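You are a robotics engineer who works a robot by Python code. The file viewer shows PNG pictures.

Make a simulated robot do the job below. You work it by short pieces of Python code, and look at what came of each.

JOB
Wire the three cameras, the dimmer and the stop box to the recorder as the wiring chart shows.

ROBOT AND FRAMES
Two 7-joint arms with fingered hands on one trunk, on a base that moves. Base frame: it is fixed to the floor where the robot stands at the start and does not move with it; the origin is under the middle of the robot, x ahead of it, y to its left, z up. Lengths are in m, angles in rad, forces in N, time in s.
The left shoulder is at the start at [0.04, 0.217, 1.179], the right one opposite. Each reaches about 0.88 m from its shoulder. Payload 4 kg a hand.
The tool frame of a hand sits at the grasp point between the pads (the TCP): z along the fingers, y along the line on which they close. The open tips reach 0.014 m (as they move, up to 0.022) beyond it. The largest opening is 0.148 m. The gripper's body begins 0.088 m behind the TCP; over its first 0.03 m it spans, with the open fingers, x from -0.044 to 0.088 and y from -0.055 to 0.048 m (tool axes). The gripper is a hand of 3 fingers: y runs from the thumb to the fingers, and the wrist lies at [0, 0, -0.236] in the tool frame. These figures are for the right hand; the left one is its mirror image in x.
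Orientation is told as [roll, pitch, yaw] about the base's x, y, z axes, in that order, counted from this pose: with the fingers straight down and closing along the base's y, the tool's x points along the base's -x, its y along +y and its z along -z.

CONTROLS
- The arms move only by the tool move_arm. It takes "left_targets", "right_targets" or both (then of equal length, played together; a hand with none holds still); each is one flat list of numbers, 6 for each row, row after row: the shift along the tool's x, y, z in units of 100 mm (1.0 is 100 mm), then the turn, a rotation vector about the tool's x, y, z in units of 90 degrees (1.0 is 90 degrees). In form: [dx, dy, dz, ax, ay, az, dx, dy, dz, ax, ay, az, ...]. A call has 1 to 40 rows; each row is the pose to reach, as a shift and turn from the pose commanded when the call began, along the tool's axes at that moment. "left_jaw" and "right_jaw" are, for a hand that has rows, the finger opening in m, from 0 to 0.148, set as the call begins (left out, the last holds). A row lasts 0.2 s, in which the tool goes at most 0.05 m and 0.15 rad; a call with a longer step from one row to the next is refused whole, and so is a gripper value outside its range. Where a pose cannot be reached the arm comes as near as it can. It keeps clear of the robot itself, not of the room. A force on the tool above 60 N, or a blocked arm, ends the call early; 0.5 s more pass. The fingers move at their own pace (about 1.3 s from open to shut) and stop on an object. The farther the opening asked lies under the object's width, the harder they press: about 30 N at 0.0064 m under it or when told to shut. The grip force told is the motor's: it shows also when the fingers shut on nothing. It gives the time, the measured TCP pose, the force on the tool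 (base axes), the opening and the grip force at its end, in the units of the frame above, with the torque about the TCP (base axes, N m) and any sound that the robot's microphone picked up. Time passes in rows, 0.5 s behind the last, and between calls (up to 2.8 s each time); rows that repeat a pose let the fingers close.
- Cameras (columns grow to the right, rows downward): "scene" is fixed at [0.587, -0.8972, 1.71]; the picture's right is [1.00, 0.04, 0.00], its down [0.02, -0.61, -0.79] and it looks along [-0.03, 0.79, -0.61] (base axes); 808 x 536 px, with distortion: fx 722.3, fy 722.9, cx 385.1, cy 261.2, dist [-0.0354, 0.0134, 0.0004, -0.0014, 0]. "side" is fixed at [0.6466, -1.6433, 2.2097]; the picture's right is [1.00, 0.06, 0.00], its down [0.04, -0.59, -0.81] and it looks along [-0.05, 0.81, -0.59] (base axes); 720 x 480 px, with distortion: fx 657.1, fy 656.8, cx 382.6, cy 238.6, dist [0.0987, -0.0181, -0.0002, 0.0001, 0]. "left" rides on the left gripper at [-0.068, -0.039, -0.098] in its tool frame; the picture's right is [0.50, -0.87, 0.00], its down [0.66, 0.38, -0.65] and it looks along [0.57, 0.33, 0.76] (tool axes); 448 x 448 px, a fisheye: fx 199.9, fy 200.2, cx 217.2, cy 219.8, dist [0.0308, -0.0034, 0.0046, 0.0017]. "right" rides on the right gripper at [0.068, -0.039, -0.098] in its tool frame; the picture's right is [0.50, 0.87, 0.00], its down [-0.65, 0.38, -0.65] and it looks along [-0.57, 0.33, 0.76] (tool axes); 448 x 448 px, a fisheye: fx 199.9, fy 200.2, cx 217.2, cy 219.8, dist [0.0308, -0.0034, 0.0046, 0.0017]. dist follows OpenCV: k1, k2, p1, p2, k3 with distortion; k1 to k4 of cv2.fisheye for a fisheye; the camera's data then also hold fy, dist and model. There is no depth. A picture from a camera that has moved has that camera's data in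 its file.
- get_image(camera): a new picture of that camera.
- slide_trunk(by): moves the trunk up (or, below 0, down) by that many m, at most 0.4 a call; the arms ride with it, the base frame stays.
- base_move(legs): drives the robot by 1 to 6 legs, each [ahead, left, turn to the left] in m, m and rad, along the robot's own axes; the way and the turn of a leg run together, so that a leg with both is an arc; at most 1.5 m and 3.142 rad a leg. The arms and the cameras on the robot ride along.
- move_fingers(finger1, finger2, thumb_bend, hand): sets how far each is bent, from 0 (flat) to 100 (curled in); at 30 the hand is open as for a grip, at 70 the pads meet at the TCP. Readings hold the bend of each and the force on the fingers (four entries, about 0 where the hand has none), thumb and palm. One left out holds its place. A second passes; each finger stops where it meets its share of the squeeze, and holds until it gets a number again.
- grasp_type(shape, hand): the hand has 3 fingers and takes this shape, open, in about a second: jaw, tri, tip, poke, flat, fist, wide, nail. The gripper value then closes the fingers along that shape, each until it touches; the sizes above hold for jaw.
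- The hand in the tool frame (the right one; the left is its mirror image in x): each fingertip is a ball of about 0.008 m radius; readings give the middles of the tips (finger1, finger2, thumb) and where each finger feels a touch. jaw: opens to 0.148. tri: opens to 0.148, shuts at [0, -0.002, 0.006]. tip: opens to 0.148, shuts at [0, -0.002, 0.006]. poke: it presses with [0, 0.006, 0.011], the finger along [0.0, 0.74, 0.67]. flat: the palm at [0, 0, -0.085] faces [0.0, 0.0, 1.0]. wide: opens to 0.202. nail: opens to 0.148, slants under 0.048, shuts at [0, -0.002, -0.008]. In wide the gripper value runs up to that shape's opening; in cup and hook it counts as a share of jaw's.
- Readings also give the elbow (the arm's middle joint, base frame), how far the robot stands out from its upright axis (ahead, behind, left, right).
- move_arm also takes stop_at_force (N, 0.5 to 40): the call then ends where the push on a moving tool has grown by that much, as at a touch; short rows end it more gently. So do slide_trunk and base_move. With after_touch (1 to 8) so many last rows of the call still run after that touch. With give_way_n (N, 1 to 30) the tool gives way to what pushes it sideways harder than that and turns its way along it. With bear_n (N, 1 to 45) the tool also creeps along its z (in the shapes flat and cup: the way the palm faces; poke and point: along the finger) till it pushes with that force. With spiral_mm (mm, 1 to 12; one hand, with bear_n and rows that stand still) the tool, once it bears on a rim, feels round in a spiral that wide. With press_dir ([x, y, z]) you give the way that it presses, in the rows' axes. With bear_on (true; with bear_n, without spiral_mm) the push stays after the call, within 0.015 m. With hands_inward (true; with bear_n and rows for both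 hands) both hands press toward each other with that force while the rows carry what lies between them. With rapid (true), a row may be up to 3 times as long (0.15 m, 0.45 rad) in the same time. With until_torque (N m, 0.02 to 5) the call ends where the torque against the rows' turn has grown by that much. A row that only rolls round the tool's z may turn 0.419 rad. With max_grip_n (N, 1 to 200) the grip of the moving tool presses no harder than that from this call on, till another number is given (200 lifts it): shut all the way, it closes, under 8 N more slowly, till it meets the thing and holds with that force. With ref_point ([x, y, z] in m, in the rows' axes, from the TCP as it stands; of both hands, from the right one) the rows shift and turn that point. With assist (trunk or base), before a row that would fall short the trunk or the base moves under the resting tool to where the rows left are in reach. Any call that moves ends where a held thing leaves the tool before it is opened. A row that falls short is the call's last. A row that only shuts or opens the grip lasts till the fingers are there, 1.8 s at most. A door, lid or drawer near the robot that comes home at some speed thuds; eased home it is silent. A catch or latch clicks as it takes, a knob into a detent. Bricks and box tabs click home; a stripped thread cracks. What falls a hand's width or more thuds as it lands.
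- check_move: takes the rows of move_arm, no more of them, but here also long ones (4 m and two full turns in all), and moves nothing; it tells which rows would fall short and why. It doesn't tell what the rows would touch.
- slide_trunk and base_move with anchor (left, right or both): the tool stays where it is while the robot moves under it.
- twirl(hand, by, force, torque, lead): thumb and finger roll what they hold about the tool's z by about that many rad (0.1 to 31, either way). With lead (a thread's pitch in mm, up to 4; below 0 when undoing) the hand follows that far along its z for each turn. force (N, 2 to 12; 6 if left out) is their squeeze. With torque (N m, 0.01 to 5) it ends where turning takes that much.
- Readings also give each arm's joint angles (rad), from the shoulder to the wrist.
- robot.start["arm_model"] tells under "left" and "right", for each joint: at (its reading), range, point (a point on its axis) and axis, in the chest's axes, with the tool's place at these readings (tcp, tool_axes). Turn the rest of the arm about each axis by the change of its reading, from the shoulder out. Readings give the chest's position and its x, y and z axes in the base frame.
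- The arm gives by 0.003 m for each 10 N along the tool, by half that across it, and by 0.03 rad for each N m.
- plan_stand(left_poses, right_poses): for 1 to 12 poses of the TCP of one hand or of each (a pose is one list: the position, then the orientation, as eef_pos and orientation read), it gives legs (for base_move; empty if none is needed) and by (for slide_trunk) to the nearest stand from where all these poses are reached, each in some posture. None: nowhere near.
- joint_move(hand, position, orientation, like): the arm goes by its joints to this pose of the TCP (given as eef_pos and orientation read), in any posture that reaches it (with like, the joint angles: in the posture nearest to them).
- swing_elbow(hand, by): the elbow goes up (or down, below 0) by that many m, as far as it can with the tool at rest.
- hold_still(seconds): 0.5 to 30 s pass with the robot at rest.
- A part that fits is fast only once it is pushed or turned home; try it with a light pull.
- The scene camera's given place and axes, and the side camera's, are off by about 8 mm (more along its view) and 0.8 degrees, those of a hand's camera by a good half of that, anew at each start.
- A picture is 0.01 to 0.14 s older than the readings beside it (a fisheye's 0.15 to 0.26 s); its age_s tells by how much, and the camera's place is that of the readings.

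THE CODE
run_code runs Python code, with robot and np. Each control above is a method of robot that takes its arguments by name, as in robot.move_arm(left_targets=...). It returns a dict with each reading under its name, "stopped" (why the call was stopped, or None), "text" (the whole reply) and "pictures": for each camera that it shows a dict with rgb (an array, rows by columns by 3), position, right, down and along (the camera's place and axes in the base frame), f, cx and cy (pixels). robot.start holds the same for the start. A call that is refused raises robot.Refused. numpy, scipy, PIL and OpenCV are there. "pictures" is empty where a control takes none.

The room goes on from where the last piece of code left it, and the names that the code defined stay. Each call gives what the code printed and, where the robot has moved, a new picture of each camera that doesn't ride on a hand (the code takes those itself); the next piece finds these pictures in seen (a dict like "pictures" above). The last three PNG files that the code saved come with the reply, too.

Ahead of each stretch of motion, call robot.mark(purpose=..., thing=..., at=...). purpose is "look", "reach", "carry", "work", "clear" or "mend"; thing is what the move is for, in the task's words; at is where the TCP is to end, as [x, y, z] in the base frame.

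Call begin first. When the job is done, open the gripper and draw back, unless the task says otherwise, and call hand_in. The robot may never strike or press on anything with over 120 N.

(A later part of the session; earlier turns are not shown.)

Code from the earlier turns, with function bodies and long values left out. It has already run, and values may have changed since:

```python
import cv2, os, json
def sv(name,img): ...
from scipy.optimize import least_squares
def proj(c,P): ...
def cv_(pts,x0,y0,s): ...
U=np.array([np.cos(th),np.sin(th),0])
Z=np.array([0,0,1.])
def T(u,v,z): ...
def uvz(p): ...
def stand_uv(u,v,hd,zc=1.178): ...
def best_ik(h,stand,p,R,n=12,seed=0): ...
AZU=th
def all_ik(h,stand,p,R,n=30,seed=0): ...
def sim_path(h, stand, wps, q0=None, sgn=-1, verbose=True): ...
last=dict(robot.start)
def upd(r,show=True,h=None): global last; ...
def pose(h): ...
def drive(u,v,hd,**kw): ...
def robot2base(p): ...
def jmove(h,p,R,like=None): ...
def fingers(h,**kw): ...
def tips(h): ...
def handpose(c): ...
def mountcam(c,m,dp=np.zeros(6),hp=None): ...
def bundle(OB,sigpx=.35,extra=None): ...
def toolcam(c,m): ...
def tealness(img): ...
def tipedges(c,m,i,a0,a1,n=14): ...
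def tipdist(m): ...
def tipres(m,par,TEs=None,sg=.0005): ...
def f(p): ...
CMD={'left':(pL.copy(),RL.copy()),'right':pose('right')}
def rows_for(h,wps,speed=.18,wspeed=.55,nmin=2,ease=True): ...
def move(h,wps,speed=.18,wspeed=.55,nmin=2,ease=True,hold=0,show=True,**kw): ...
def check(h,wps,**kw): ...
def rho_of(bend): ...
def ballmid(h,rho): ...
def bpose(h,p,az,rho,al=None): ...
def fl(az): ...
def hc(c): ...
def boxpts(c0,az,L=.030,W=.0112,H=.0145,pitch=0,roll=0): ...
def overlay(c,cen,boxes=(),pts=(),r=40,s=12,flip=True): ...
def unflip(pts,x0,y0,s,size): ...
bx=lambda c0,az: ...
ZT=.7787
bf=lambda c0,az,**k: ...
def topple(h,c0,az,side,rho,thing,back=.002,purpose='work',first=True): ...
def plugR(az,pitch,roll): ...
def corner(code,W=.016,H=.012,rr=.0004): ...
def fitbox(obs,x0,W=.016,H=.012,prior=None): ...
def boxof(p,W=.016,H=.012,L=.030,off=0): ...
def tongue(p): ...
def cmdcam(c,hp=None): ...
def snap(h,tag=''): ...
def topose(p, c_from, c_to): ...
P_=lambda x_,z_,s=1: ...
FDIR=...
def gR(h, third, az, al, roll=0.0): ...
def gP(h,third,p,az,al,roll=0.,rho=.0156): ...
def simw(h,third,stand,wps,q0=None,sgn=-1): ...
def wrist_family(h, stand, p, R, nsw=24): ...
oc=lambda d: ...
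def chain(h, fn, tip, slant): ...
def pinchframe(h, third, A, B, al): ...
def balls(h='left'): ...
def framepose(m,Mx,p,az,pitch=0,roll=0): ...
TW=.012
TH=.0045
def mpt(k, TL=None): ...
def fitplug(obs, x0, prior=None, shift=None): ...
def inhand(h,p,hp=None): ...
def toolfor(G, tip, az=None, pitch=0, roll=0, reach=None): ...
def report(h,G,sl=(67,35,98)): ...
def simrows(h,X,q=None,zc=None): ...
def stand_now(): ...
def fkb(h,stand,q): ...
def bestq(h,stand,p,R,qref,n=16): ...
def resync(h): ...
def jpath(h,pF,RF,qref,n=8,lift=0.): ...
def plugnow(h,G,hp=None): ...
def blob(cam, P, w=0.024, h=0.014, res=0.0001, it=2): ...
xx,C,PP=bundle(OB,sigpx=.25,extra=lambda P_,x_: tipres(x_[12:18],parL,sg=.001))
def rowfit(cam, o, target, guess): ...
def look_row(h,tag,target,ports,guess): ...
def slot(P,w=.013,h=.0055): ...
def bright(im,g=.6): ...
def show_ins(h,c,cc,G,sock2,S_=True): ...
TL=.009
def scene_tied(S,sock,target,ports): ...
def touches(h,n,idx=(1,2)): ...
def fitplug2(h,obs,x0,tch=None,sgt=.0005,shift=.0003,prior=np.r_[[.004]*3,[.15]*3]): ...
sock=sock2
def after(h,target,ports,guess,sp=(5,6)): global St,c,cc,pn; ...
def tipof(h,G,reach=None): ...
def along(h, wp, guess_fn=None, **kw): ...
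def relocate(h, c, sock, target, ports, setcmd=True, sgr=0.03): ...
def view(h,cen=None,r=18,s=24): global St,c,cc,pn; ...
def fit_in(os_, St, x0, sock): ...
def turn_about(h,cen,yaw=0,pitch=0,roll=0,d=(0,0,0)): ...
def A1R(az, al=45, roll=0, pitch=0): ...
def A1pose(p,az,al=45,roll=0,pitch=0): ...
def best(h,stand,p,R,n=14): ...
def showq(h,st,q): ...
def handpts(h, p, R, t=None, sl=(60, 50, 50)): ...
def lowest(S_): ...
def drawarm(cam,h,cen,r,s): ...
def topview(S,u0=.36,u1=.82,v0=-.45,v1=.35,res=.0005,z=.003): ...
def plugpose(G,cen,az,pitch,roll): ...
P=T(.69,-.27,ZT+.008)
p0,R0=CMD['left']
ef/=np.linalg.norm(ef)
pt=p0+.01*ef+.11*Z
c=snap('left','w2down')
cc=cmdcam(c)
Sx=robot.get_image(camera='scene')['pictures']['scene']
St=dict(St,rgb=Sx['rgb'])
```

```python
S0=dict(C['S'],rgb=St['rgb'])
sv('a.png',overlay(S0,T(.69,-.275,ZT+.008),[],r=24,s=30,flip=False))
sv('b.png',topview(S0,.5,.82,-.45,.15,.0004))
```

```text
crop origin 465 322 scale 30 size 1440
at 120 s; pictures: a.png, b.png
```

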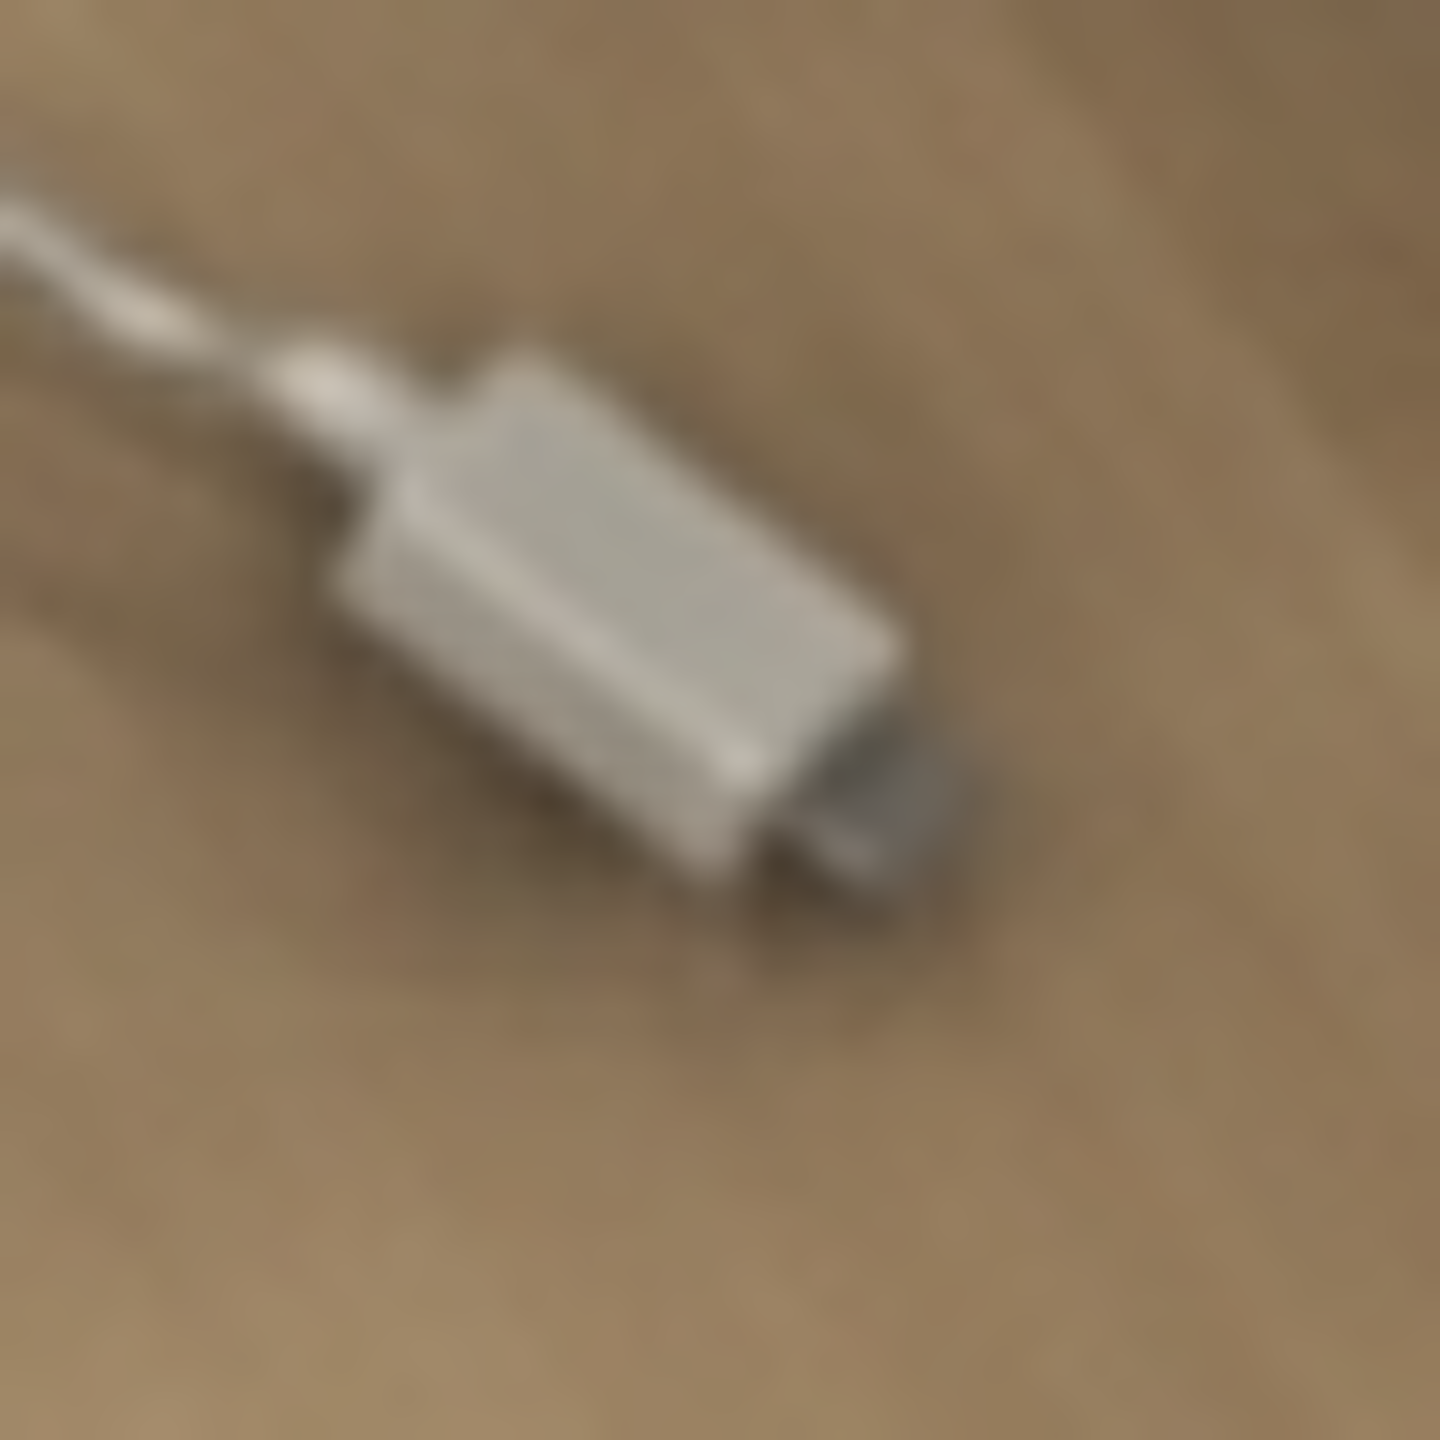

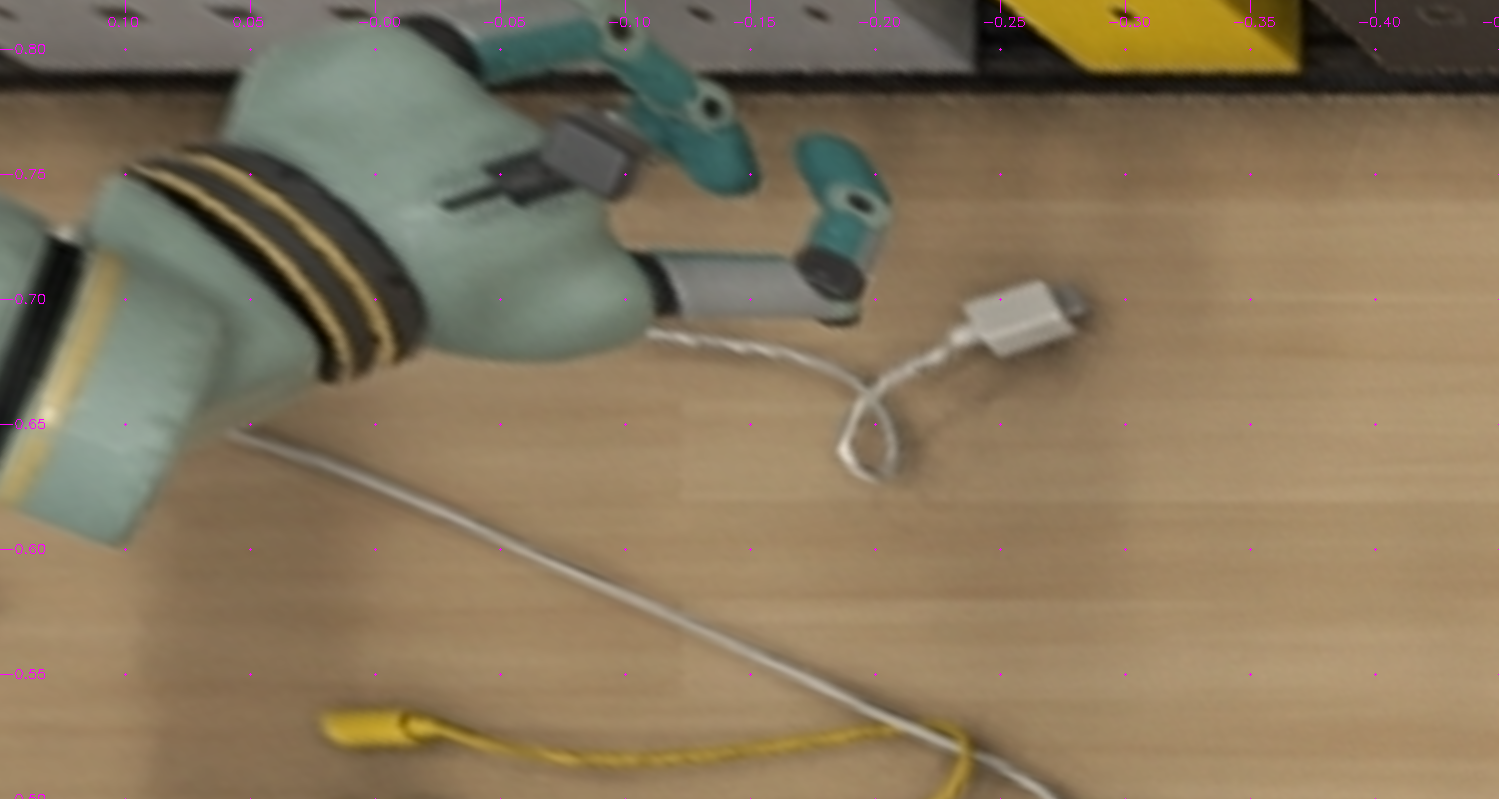

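```python
os_=cv_({'rLt':(522,335),'fLt':(915,645),'fRt':(755,785),'rRt':(400,478),'rRb':(326,592),'fRb':(718,890)},465,322,30)
def fit_table(obs,x0,W=.016,H=.012,lift=.0005):
    def f(p):
        R=plugR(*p[3:6]); r=[]
        for cam,o,sg in obs: r.append(((proj(cam,[p[:3]+R@corner(k,W,H) for k in o])-np.array(list(o.values())))/sg).ravel())
        r.append([(boxof(p,W,H)[:,2].min()-ZT)/lift]); return np.concatenate(r)
    so=least_squares(f,x0,x_scale=[.001]*3+[.05]*3); p=so.x; sd=np.sqrt(np.diag(np.linalg.inv(so.jac.T@so.jac)))
    print('centre',uvz(p[:3]),'az %.1f pitch %.1f roll %.1f'%tuple(np.degrees(p[3:6]-[AZU,0,0])),'rms %.2f'%np.sqrt(np.mean(so.fun**2)),'sd',(sd[:3]*1000).round(1),np.degrees(sd[3:]).round(1)); return p
pw=fit_table([(S0,os_,.3)],np.r_[T(.69,-.265,ZT+.008),AZU-1.2,0,0])
pw2=fit_table([(S0,os_,.3)],np.r_[T(.69,-.265,ZT+.008),AZU-1.2,0,0],W=.012,H=.016)
Dx=robot.get_image(camera='side')['pictures']['side']; Dn=dict(C['D'],rgb=Dx['rgb'])
sv('a.png',np.hstack([overlay(S0,pw[:3],[boxof(pw),tongue(pw)],r=20,s=20,flip=False),overlay(Dn,pw[:3],[boxof(pw),tongue(pw)],r=20,s=20,flip=False)]))
sv('b.png',overlay(cc,pw[:3],[boxof(pw),tongue(pw)],r=40,s=10,flip=False))
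```

```text
centre [ 0.6886 -0.2642  0.7884] az -61.5 pitch -14.7 roll 1.1 rms 0.77 sd [0.3 0.7 0.8] [1.7 2.1 2.8]
centre [ 0.6863 -0.2672  0.7916] az -60.7 pitch -16.7 roll 10.4 rms 1.44 sd [0.3 0.7 0.7] [1.7 1.7 2.4]
crop origin 465 322 scale 20 size 800 
crop origin 416 274 scale 20 size 800 
crop origin 252 170 scale 10 size 800
at 120 s; pictures: a.png, b.png
```

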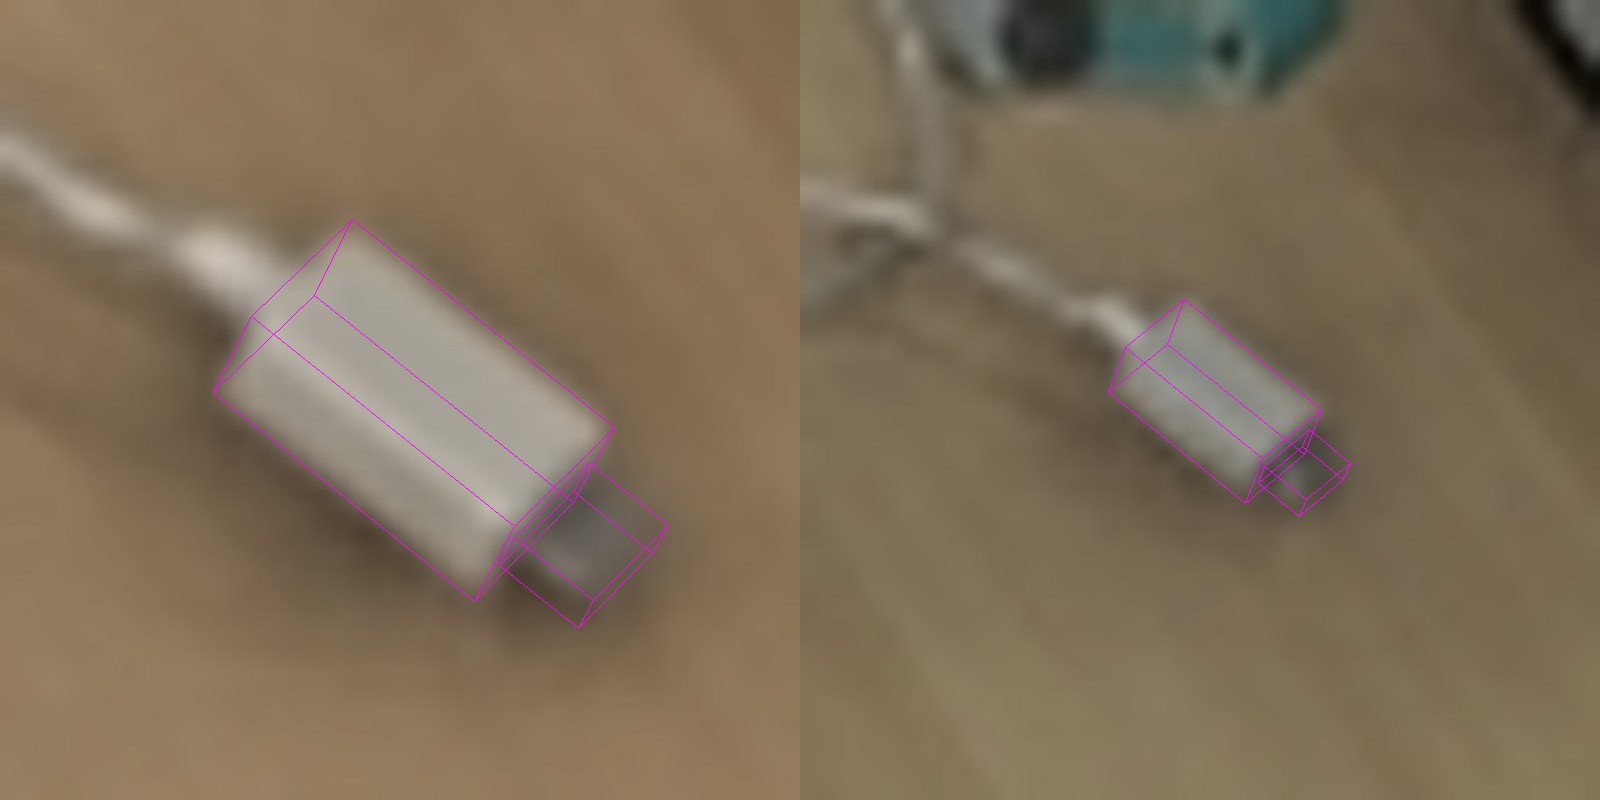

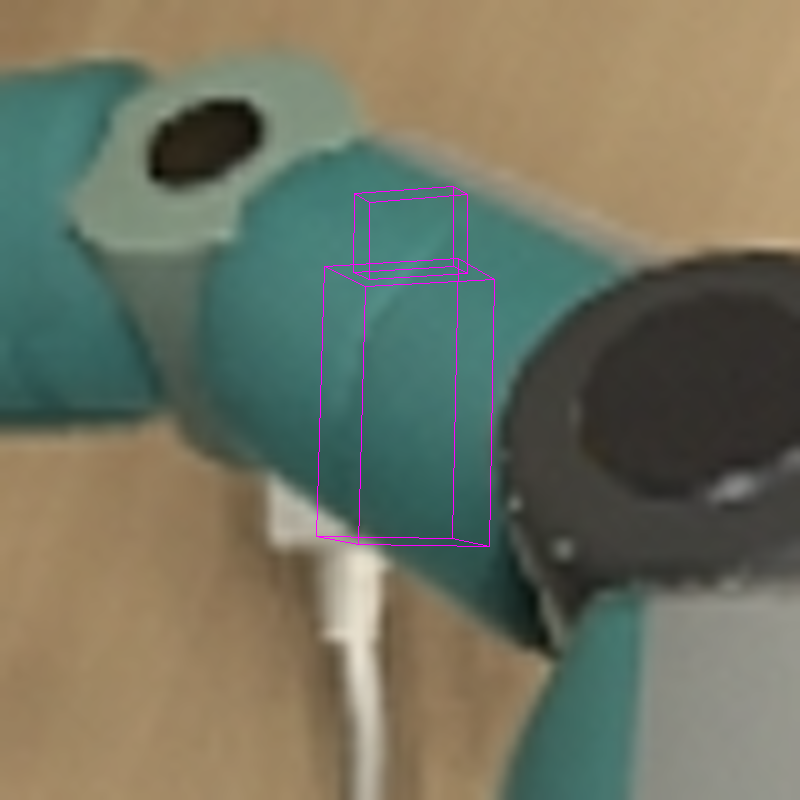

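```python
MID=np.array([0,.007,.007]); AL=50
def relief_pt(p,x=.0075): return p[:3]-plugR(*p[3:6])[:,0]*(.015+x)
pk=A1pose(relief_pt(pw),np.degrees(pw[3]-AZU),AL,0,np.degrees(pw[4]))
for st in (stand_now(),stand_uv(.05,-.3,0),stand_uv(.05,-.35,-.148)):
    print(np.round(st,2)); print(' pick',best('left',st,*pk,10)); print(' ins',best('left',st,*A1pose(sock-.038*U,0,AL),10))
print(uvz(pk[0]),uvz(pk[1][:,2]))
```

```text
[ 0.16 -0.09 -0.15  1.18]
 pick {-1: (np.float64(0.61), [0.91, 0.93, -1.29, 1.9, 1.1, -1.05, -2.31]), 1: (np.float64(0.26), [1.33, 0.93, -1.89, 1.9, -2.6, 0.78, 0.67])}
 ins {-1: (np.float64(0.35), [0.56, 1.12, -1.02, 2.16, 0.7, -1.76, -0.99]), 1: (np.float64(0.25), [0.13, 0.8, -0.32, 2.16, 2.61, 1.83, 0.52])}
[ 0.17 -0.26  0.    1.18]
 pick {1: (np.float64(0.72), [1.33, 1.04, -1.84, 1.66, -1.91, 0.58, -0.12]), -1: (np.float64(0.04), [1.32, 1.04, -1.82, 1.66, 1.52, -0.59, -2.96])}
 ins {-1: (np.float64(0.65), [0.5, 1.23, -0.85, 1.86, 0.64, -1.15, -1.5])}
[ 0.19 -0.3  -0.15  1.18]
 pick {1: (np.float64(0.76), [0.24, 1.23, -0.51, 1.76, -2.06, 0.93, -0.48])}
 ins {-1: (np.float64(0.62), [0.39, 1.58, -1.06, 1.89, 0.38, -0.86, -1.12]), 1: (np.float64(0.03), [-0.79, 1.87, -0.18, 1.89, 2.84, 0.84, 2.15])}
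[ 0.679  -0.2465  0.8039] [ 0.276  -0.5081 -0.8159]
at 120 s; pictures: none, as the robot has not moved
```

```python
def simjoint(h,qF,n=9,st=None):
    st=st or stand_now(); q0=np.array(last[h+'_joint angles'])
    for s in np.linspace(0,1,n):
        t,R,pts,axs=fkb(h,st,q0*(1-s)+qF*s); print('%.2f'%s,'tcp',uvz(t).round(3),'wrist',uvz(pts[5]).round(2),'elbow',uvz(pts[3]).round(2))
pre=(pk[0]-.075*pk[1][:,2]+.02*Z,pk[1])
qF=bestq('left',stand_now(),*pre,np.array([1.0,.9,-1.4,2.,1.1,-1.05,-2.3])); print(qF.round(2)); simjoint('left',qF)
```

```text
[ 1.09  1.11 -1.34  2.14  1.26 -1.16 -2.21]
0.00 tcp [ 0.691 -0.274  0.918] wrist [ 0.52 -0.22  1.07] elbow [0.6  0.05 1.07]
0.12 tcp [ 0.721 -0.324  1.001] wrist [ 0.53 -0.2   1.07] elbow [0.6  0.07 1.07]
0.25 tcp [ 0.703 -0.359  1.079] wrist [ 0.54 -0.19  1.07] elbow [0.6  0.09 1.07]
0.38 tcp [ 0.649 -0.379  1.125] wrist [ 0.55 -0.17  1.07] elbow [0.59 0.1  1.08]
0.50 tcp [ 0.585 -0.384  1.123] wrist [ 0.56 -0.16  1.07] elbow [0.59 0.12 1.08]
0.62 tcp [ 0.54  -0.373  1.073] wrist [ 0.57 -0.14  1.07] elbow [0.58 0.14 1.08]
0.75 tcp [ 0.536 -0.342  0.997] wrist [ 0.58 -0.12  1.07] elbow [0.58 0.16 1.09]
0.88 tcp [ 0.579 -0.287  0.924] wrist [ 0.59 -0.11  1.07] elbow [0.57 0.17 1.1 ]
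1.00 tcp [ 0.658 -0.208  0.885] wrist [ 0.59 -0.09  1.08] elbow [0.57 0.19 1.1 ]
at 120 s; pictures: none, as the robot has not moved
```

```python
robot.mark(purpose='reach',thing='white lead plug',at=[float(a) for a in pk[0]])
try:
    r=jmove('left',*pre,like=qF); CMD['left']=pre; print(r['text'][:200])
except robot.Refused as e: print('refused',e)
```

```text
t 125.0 left uvz [ 0.657  -0.2086  0.8857] F [ 0.3 -0.5  0.2] w 0.0157 gf 0.0 q [ 1.09  1.11 -1.34  2.16  1.25 -1.17 -2.19]
clock: 125.0
left_eef_pos: [0.6856, 0.0714, 0.8857]
left_orientation: [-0.614, 0.003, 0.911]
left_contact_force: [0.5, -0.3, 0.2]
left_torque: [-0.01, 0.0, 0.03]
left_grip_width: 0.0157
left_gripper_f
at 125 s; pictures: scene, side
```

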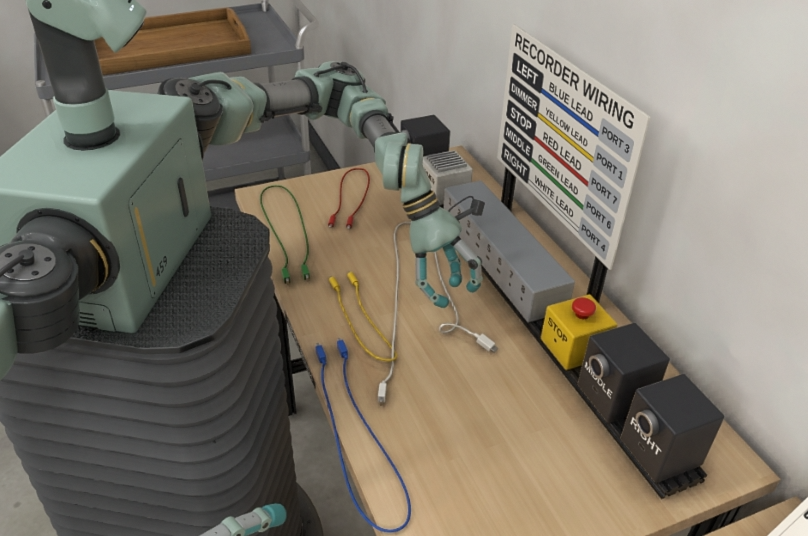

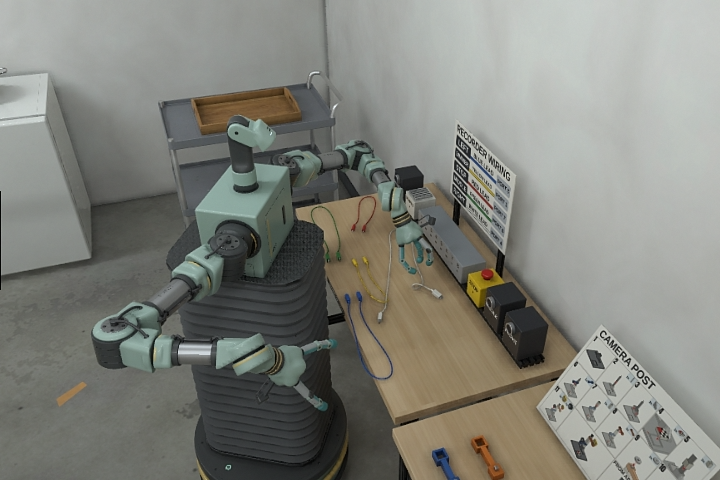

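```python
up=plugR(*pw[3:6])[:,2]
r=move('left',[(pk[0]+.025*up,pk[1])],speed=.07,hold=2,left_jaw=.02); tips('left'); print(last['left_fingertips'])
c=snap('left','w2pre'); cc=cmdcam(c)
sv('a.png',np.hstack([overlay(cc,pw[:3],[boxof(pw),tongue(pw)],r=40,s=11,flip=False),overlay(cc,pw[:3],[],r=40,s=11,flip=False)]))
sv('b.png',cv2.resize(c['rgb'],None,fx=2,fy=2,interpolation=cv2.INTER_CUBIC))
```

```text
t 127.2 left uvz [ 0.6813 -0.252   0.8287] F [ 0.2  0.5 -1.1] w 0.0195 gf 0.0 q [ 1.02  0.95 -1.36  1.95  1.15 -1.08 -2.25]
  rows 8 err mm [-0.3  0.3  0.6] rot [-0.002  0.004  0.002]
bend [65.0, 65.0, 65.0] rho [0.0179 0.0176 0.0192] z [0.0062 0.0063 0.0063] ff [0.0, 0.0, 0.0, 0.1, 0.0, 0.1] w 0.0195 gf 0.0 {'left_touch': [None, [0.0314, 0.0139, 0.0154], None]}
[[-0.0153, 0.0093, 0.0062], [0.0149, 0.0094, 0.0063], [-0.0004, -0.0192, 0.0063]]
crop origin 156 148 scale 11 size 880 
crop origin 156 148 scale 11 size 880
at 127 s; pictures: scene, side, a.png, b.png
```

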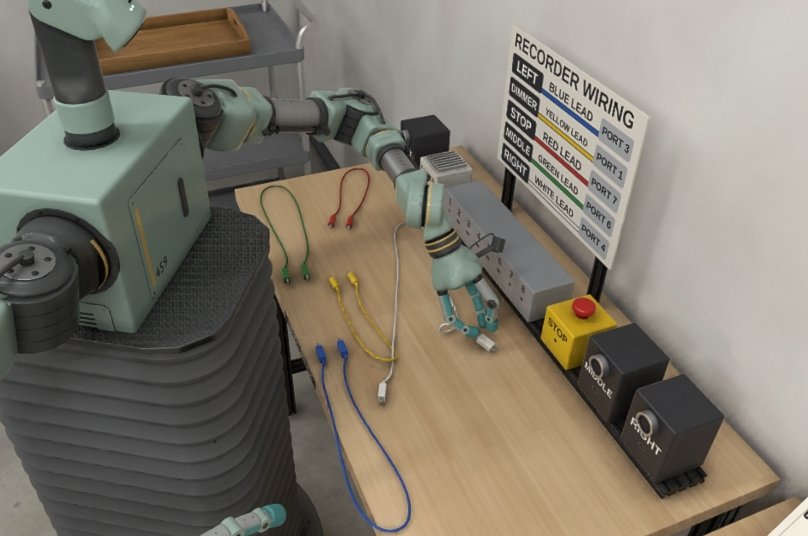

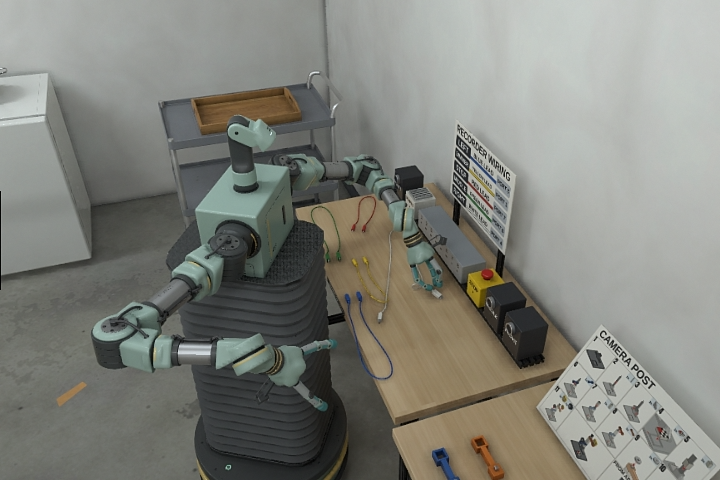

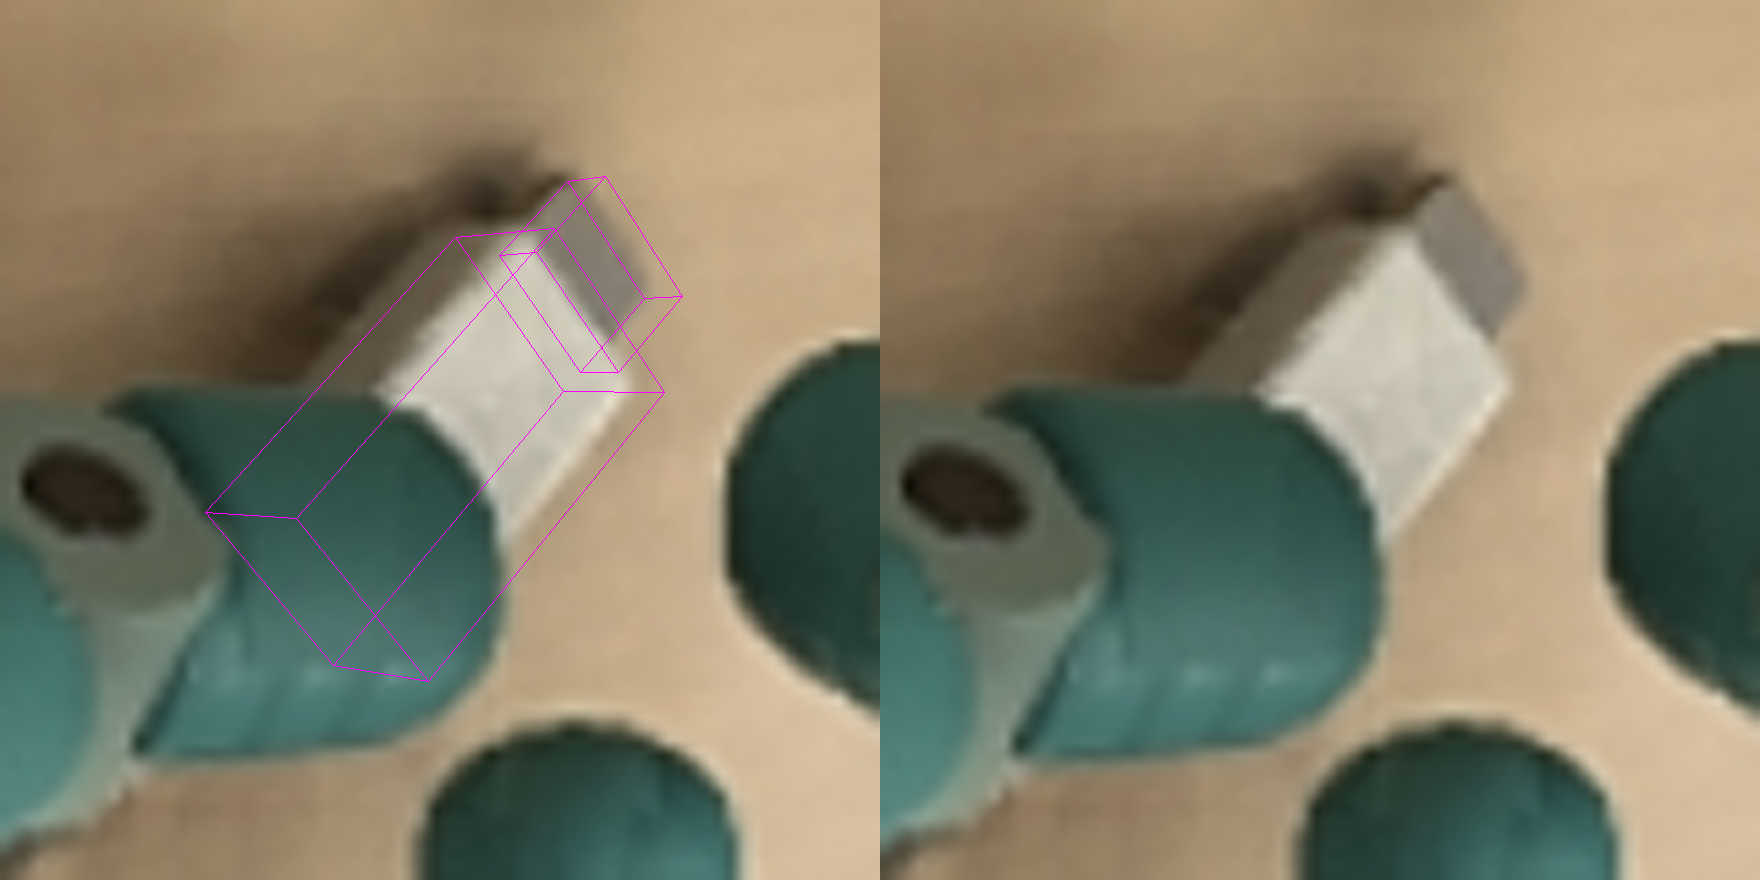

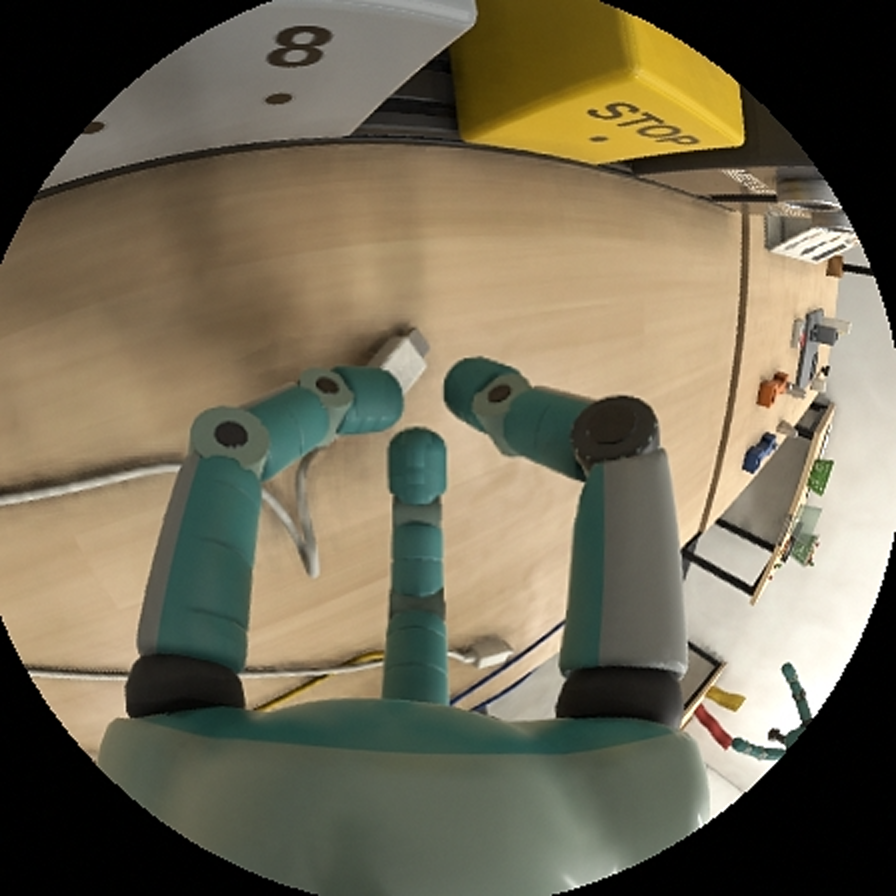

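```python
oh=cv_({'fLt':(1410-880,228),'fRt':(1515-880,385),'fLb':(1335-880,225),'TLt':(1452-880,178),'TRt':(1530-880,285)},156,148,11)
def fit2(obs,x0,W=.016,H=.012,lift=.001,shift=.002,prior=None,rot90=False):
    # first camera is the hand's; later ones may be shifted; the lowest corner rests on the table
    n=len(obs)-1
    def mp(k):
        if k[0]!='T': return corner(k,W,H)
        a,b=(TW/2-.0003,TH/2-.0003) if W>H else (TH/2-.0003,TW/2-.0003)
        return np.array([.015+TL,a*(1 if k[1]=='L' else -1),b*(1 if k[2]=='t' else -1)])
    def f(p):
        R=plugR(*p[3:6]); r=[]
        for i,(cam,o,sg) in enumerate(obs):
            d=p[3+3*i:6+3*i] if i else 0
            r.append(((proj(cam,[p[:3]+d+R@mp(k) for k in o])-np.array(list(o.values())))/sg).ravel())
        r.append(p[6:]/shift)
        if lift: r.append([(boxof(p,W,H)[:,2].min()-ZT)/lift])
        if prior is not None: r.append((p[:6]-x0)/prior)
        return np.concatenate(r)
    so=least_squares(f,np.r_[x0,np.zeros(3*n)],x_scale=[.001]*3+[.05]*3+[.001]*3*n); p=so.x; sd=np.sqrt(np.diag(np.linalg.inv(so.jac.T@so.jac)))
    print('centre',uvz(p[:3]),'az %.1f pitch %.1f roll %.1f'%tuple(np.degrees(p[3:6]-[AZU,0,0])),'rms %.2f'%np.sqrt(np.mean(so.fun**2)),'sd',(sd[:3]*1000).round(1),np.degrees(sd[3:6]).round(1),'shift',(p[6:]*1000).round(1)); return p[:6]
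pw3=fit2([(cc,oh,.4),(S0,os_,.3)],pw)
print((uvz(relief_pt(pw3)-relief_pt(pw))*1000).round(1))
Sx=robot.get_image(camera='scene')['pictures']['scene']; S1=dict(C['S'],rgb=Sx['rgb'])
pa,Ra=CMD['left']; t=np.array(last['left_fingertips'])
B=[pa+Ra@chain('left',fn,t[i],50)[0] for fn,i in(('f1',0),('f2',1),('th',2))]
sv('a.png',np.hstack([overlay(cc,pw3[:3],[boxof(pw3),tongue(pw3)],B,r=50,s=9,flip=False),overlay(S1,pw3[:3]+.015*Z,[boxof(pw3),tongue(pw3)],B,r=30,s=15,flip=False)]))
```

```text
centre [ 0.6895 -0.2629  0.7874] az -61.8 pitch -14.5 roll 2.3 rms 1.29 sd [0.2 0.5 0.9] [0.9 1.1 1.6] shift [-0.1 -0.2 -0.2]
[ 1.1  1.3 -1.1]
crop origin 144 137 scale 9 size 900 
crop origin 456 306 scale 15 size 900
at 127 s; pictures: a.png
```

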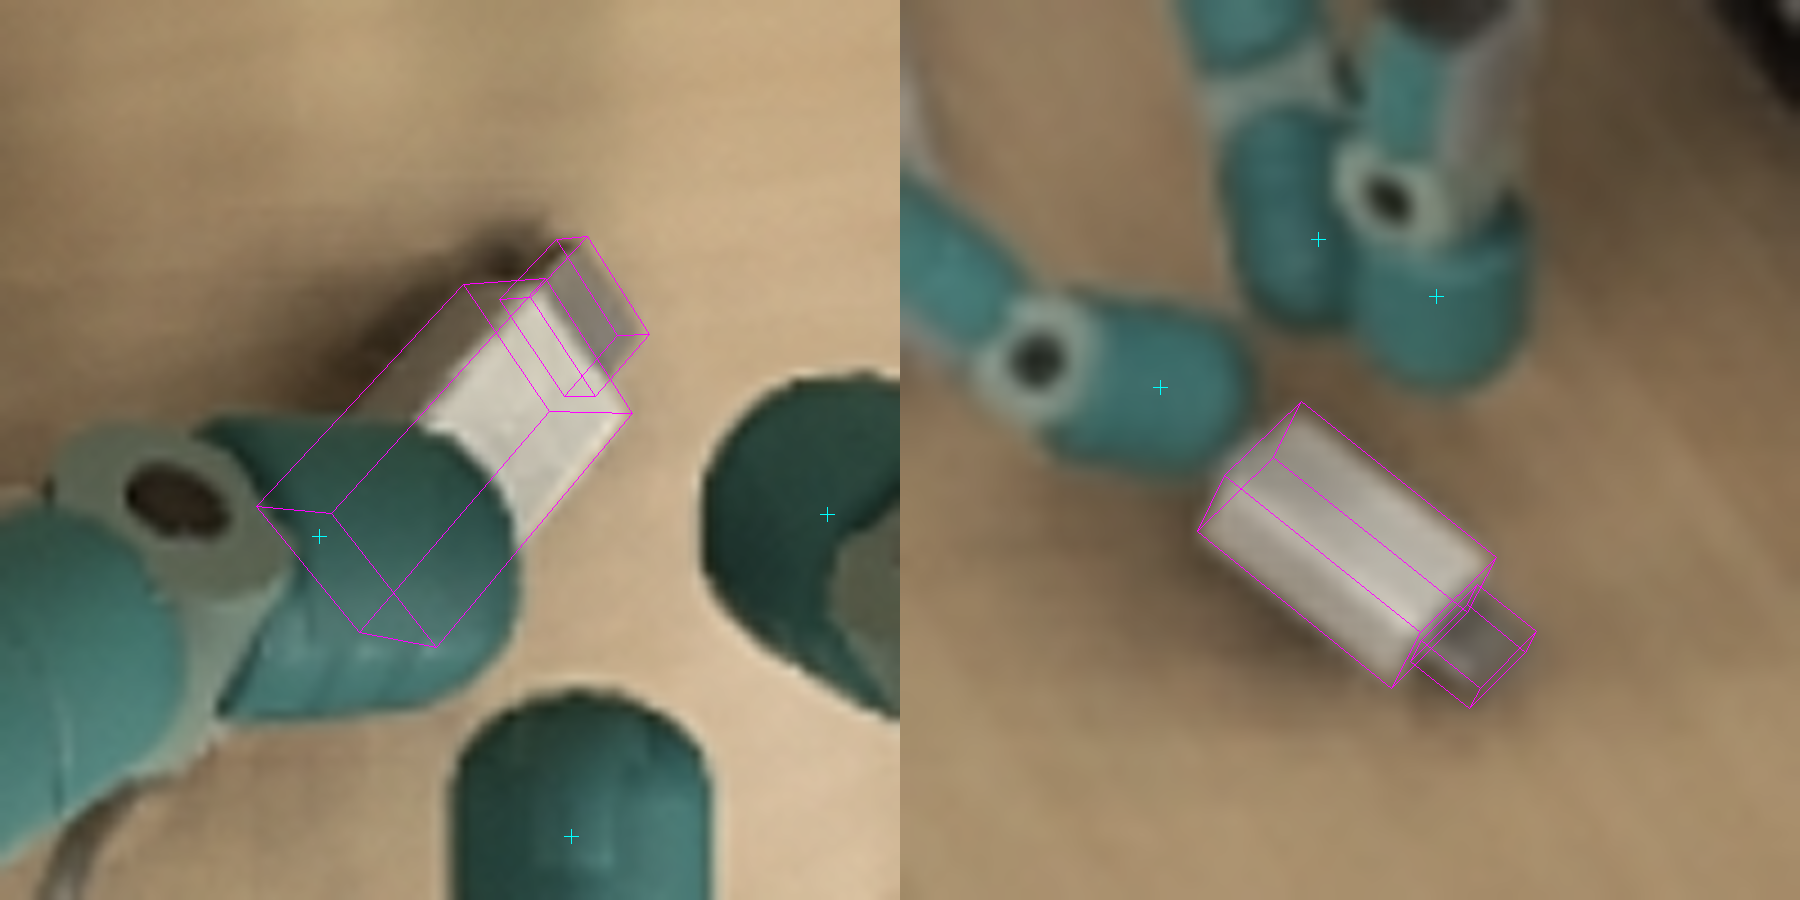

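```python
pk=A1pose(relief_pt(pw3,.0075)+.0004*Z,np.degrees(pw3[3]-AZU),AL,1,np.degrees(pw3[4]))
r=move('left',[pk],speed=.03,hold=2); tips('left')
def look2(h,p,r=50,s=9,W=.016,H=.012,box=True):
    global c,cc,S1
    c=snap(h,'l'); cc=cmdcam(c); Sx=robot.get_image(camera='scene')['pictures']['scene']; S1=dict(C['S'],rgb=Sx['rgb'])
    bx=[boxof(p,W,H)] if box else []; cen=p[:3]-.008*plugR(*p[3:6])[:,0]
    sv('a.png',np.hstack([overlay(cc,cen,bx,r=r,s=s,flip=False),overlay(S1,cen,bx,r=30,s=int(r*s/30),flip=False)]))
look2('left',pw3)
```

```text
t 128.8 left uvz [ 0.6795 -0.2437  0.803 ] F [0.2 0.  0.3] w 0.0204 gf 0.1 q [ 0.96  0.95 -1.37  1.93  1.06 -1.02 -2.27]
  rows 7 err mm [-0.4  1.5 -0.2] rot [-0.003  0.004  0.003]
bend [65.0, 65.0, 64.0] rho [0.0179 0.0176 0.0182] z [0.0062 0.0063 0.0063] ff [0.1, 0.0, 0.0, 0.0, 0.1, 0.0] w 0.0204 gf 0.1 {'left_touch': [None, [0.0314, 0.0139, 0.0154], None]}
crop origin 160 147 scale 9 size 900 
crop origin 452 309 scale 15 size 900
at 129 s; pictures: scene, side, a.png
```

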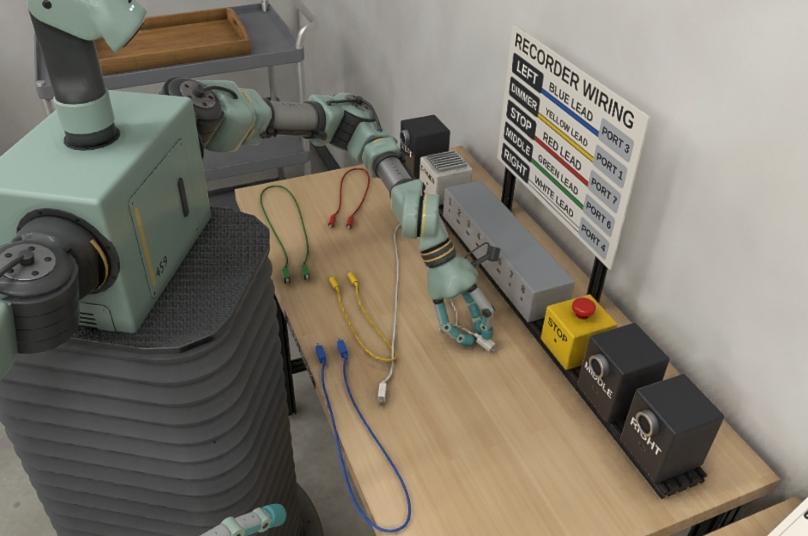

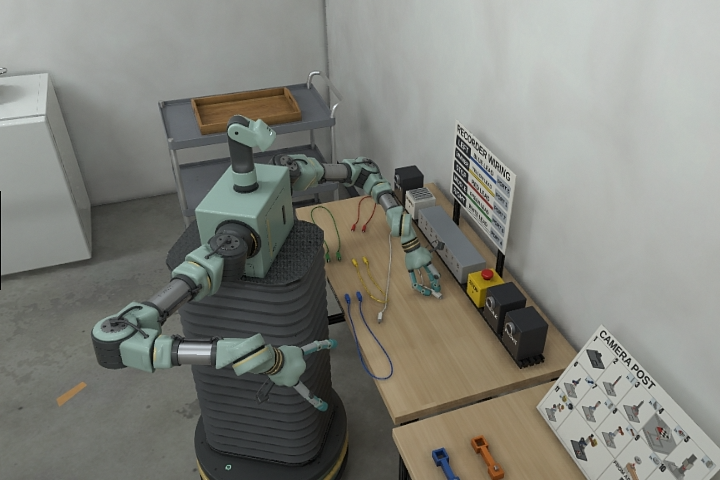

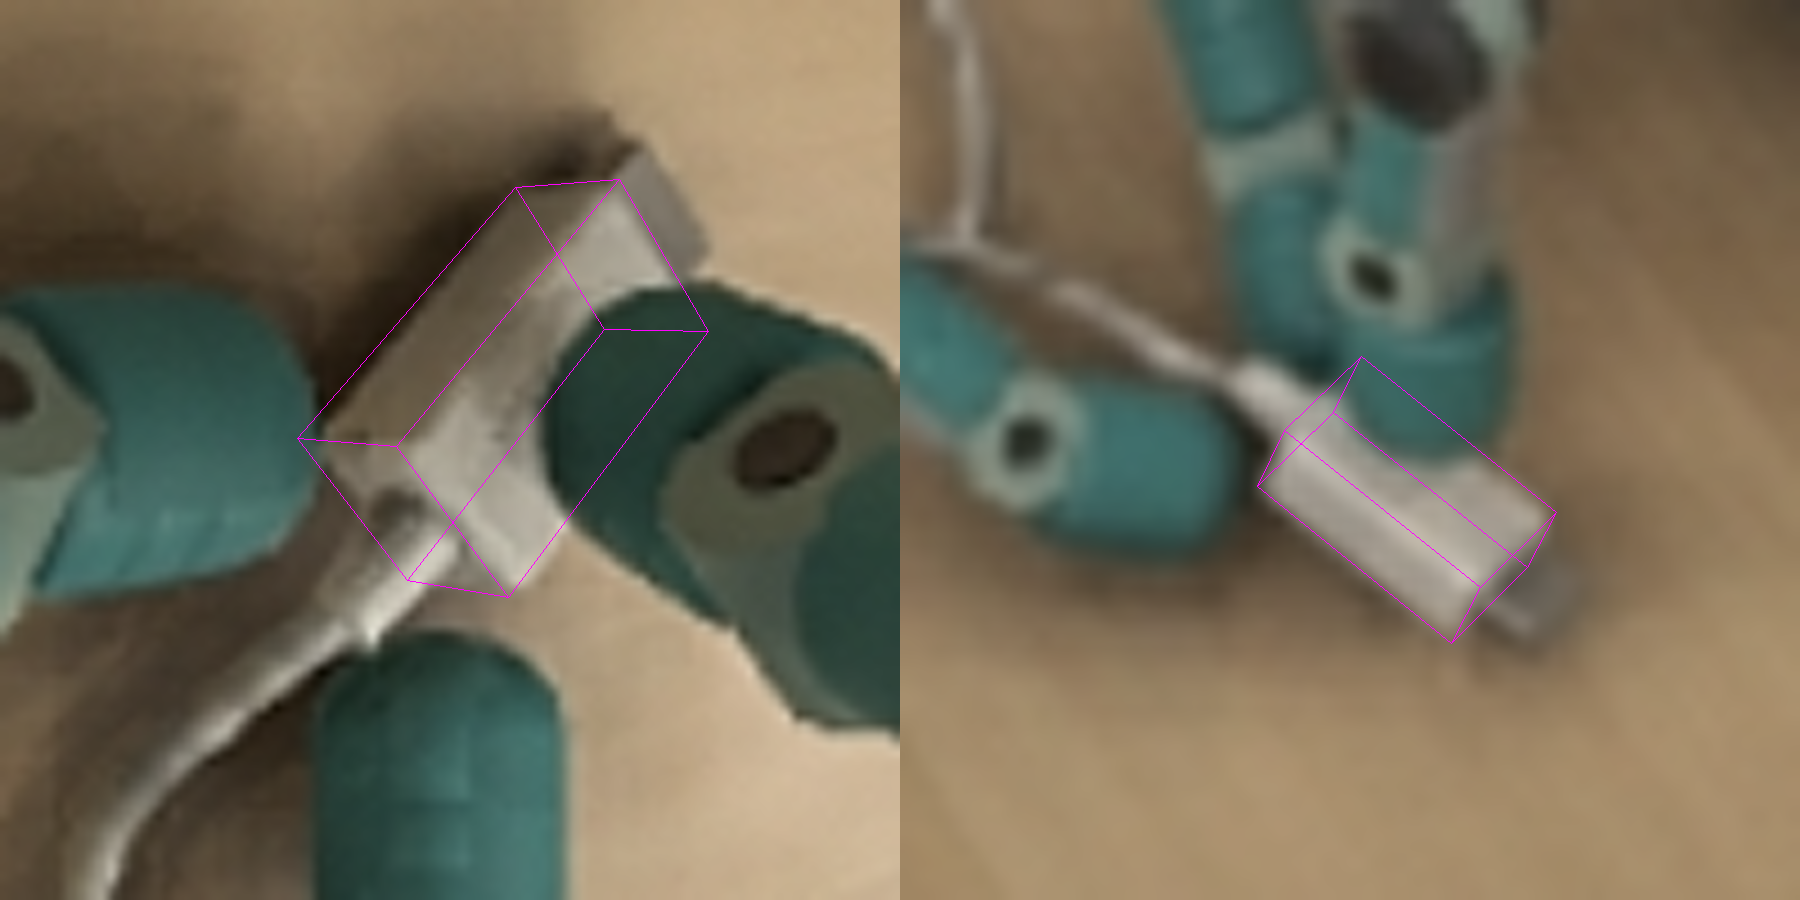

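```python
r=fingers('left',finger1=74,finger2=74); print(last['left_fingertips'],uvz(last['left_contact_force']))
look2('left',pw3,box=False)
```

```text
bend [70.0, 70.0, 64.0] rho [0.0087 0.0101 0.0182] z [0.0056 0.0045 0.0063] ff [13.7, 13.6, 0.1, 0.0, 0.0, 0.1] w 0.0083 gf 13.8 {'left_touch': [[-0.0041, 0.0028, 0.0083], [0.0053, 0.0033, 0.0077], None]}
[[-0.008, 0.0033, 0.0056], [0.0093, 0.004, 0.0045], [0.0008, -0.0182, 0.0063]] [-0.1199 -0.275   0.3   ]
crop origin 160 147 scale 9 size 900 
crop origin 452 309 scale 15 size 900
at 130 s; pictures: scene, side, a.png
```

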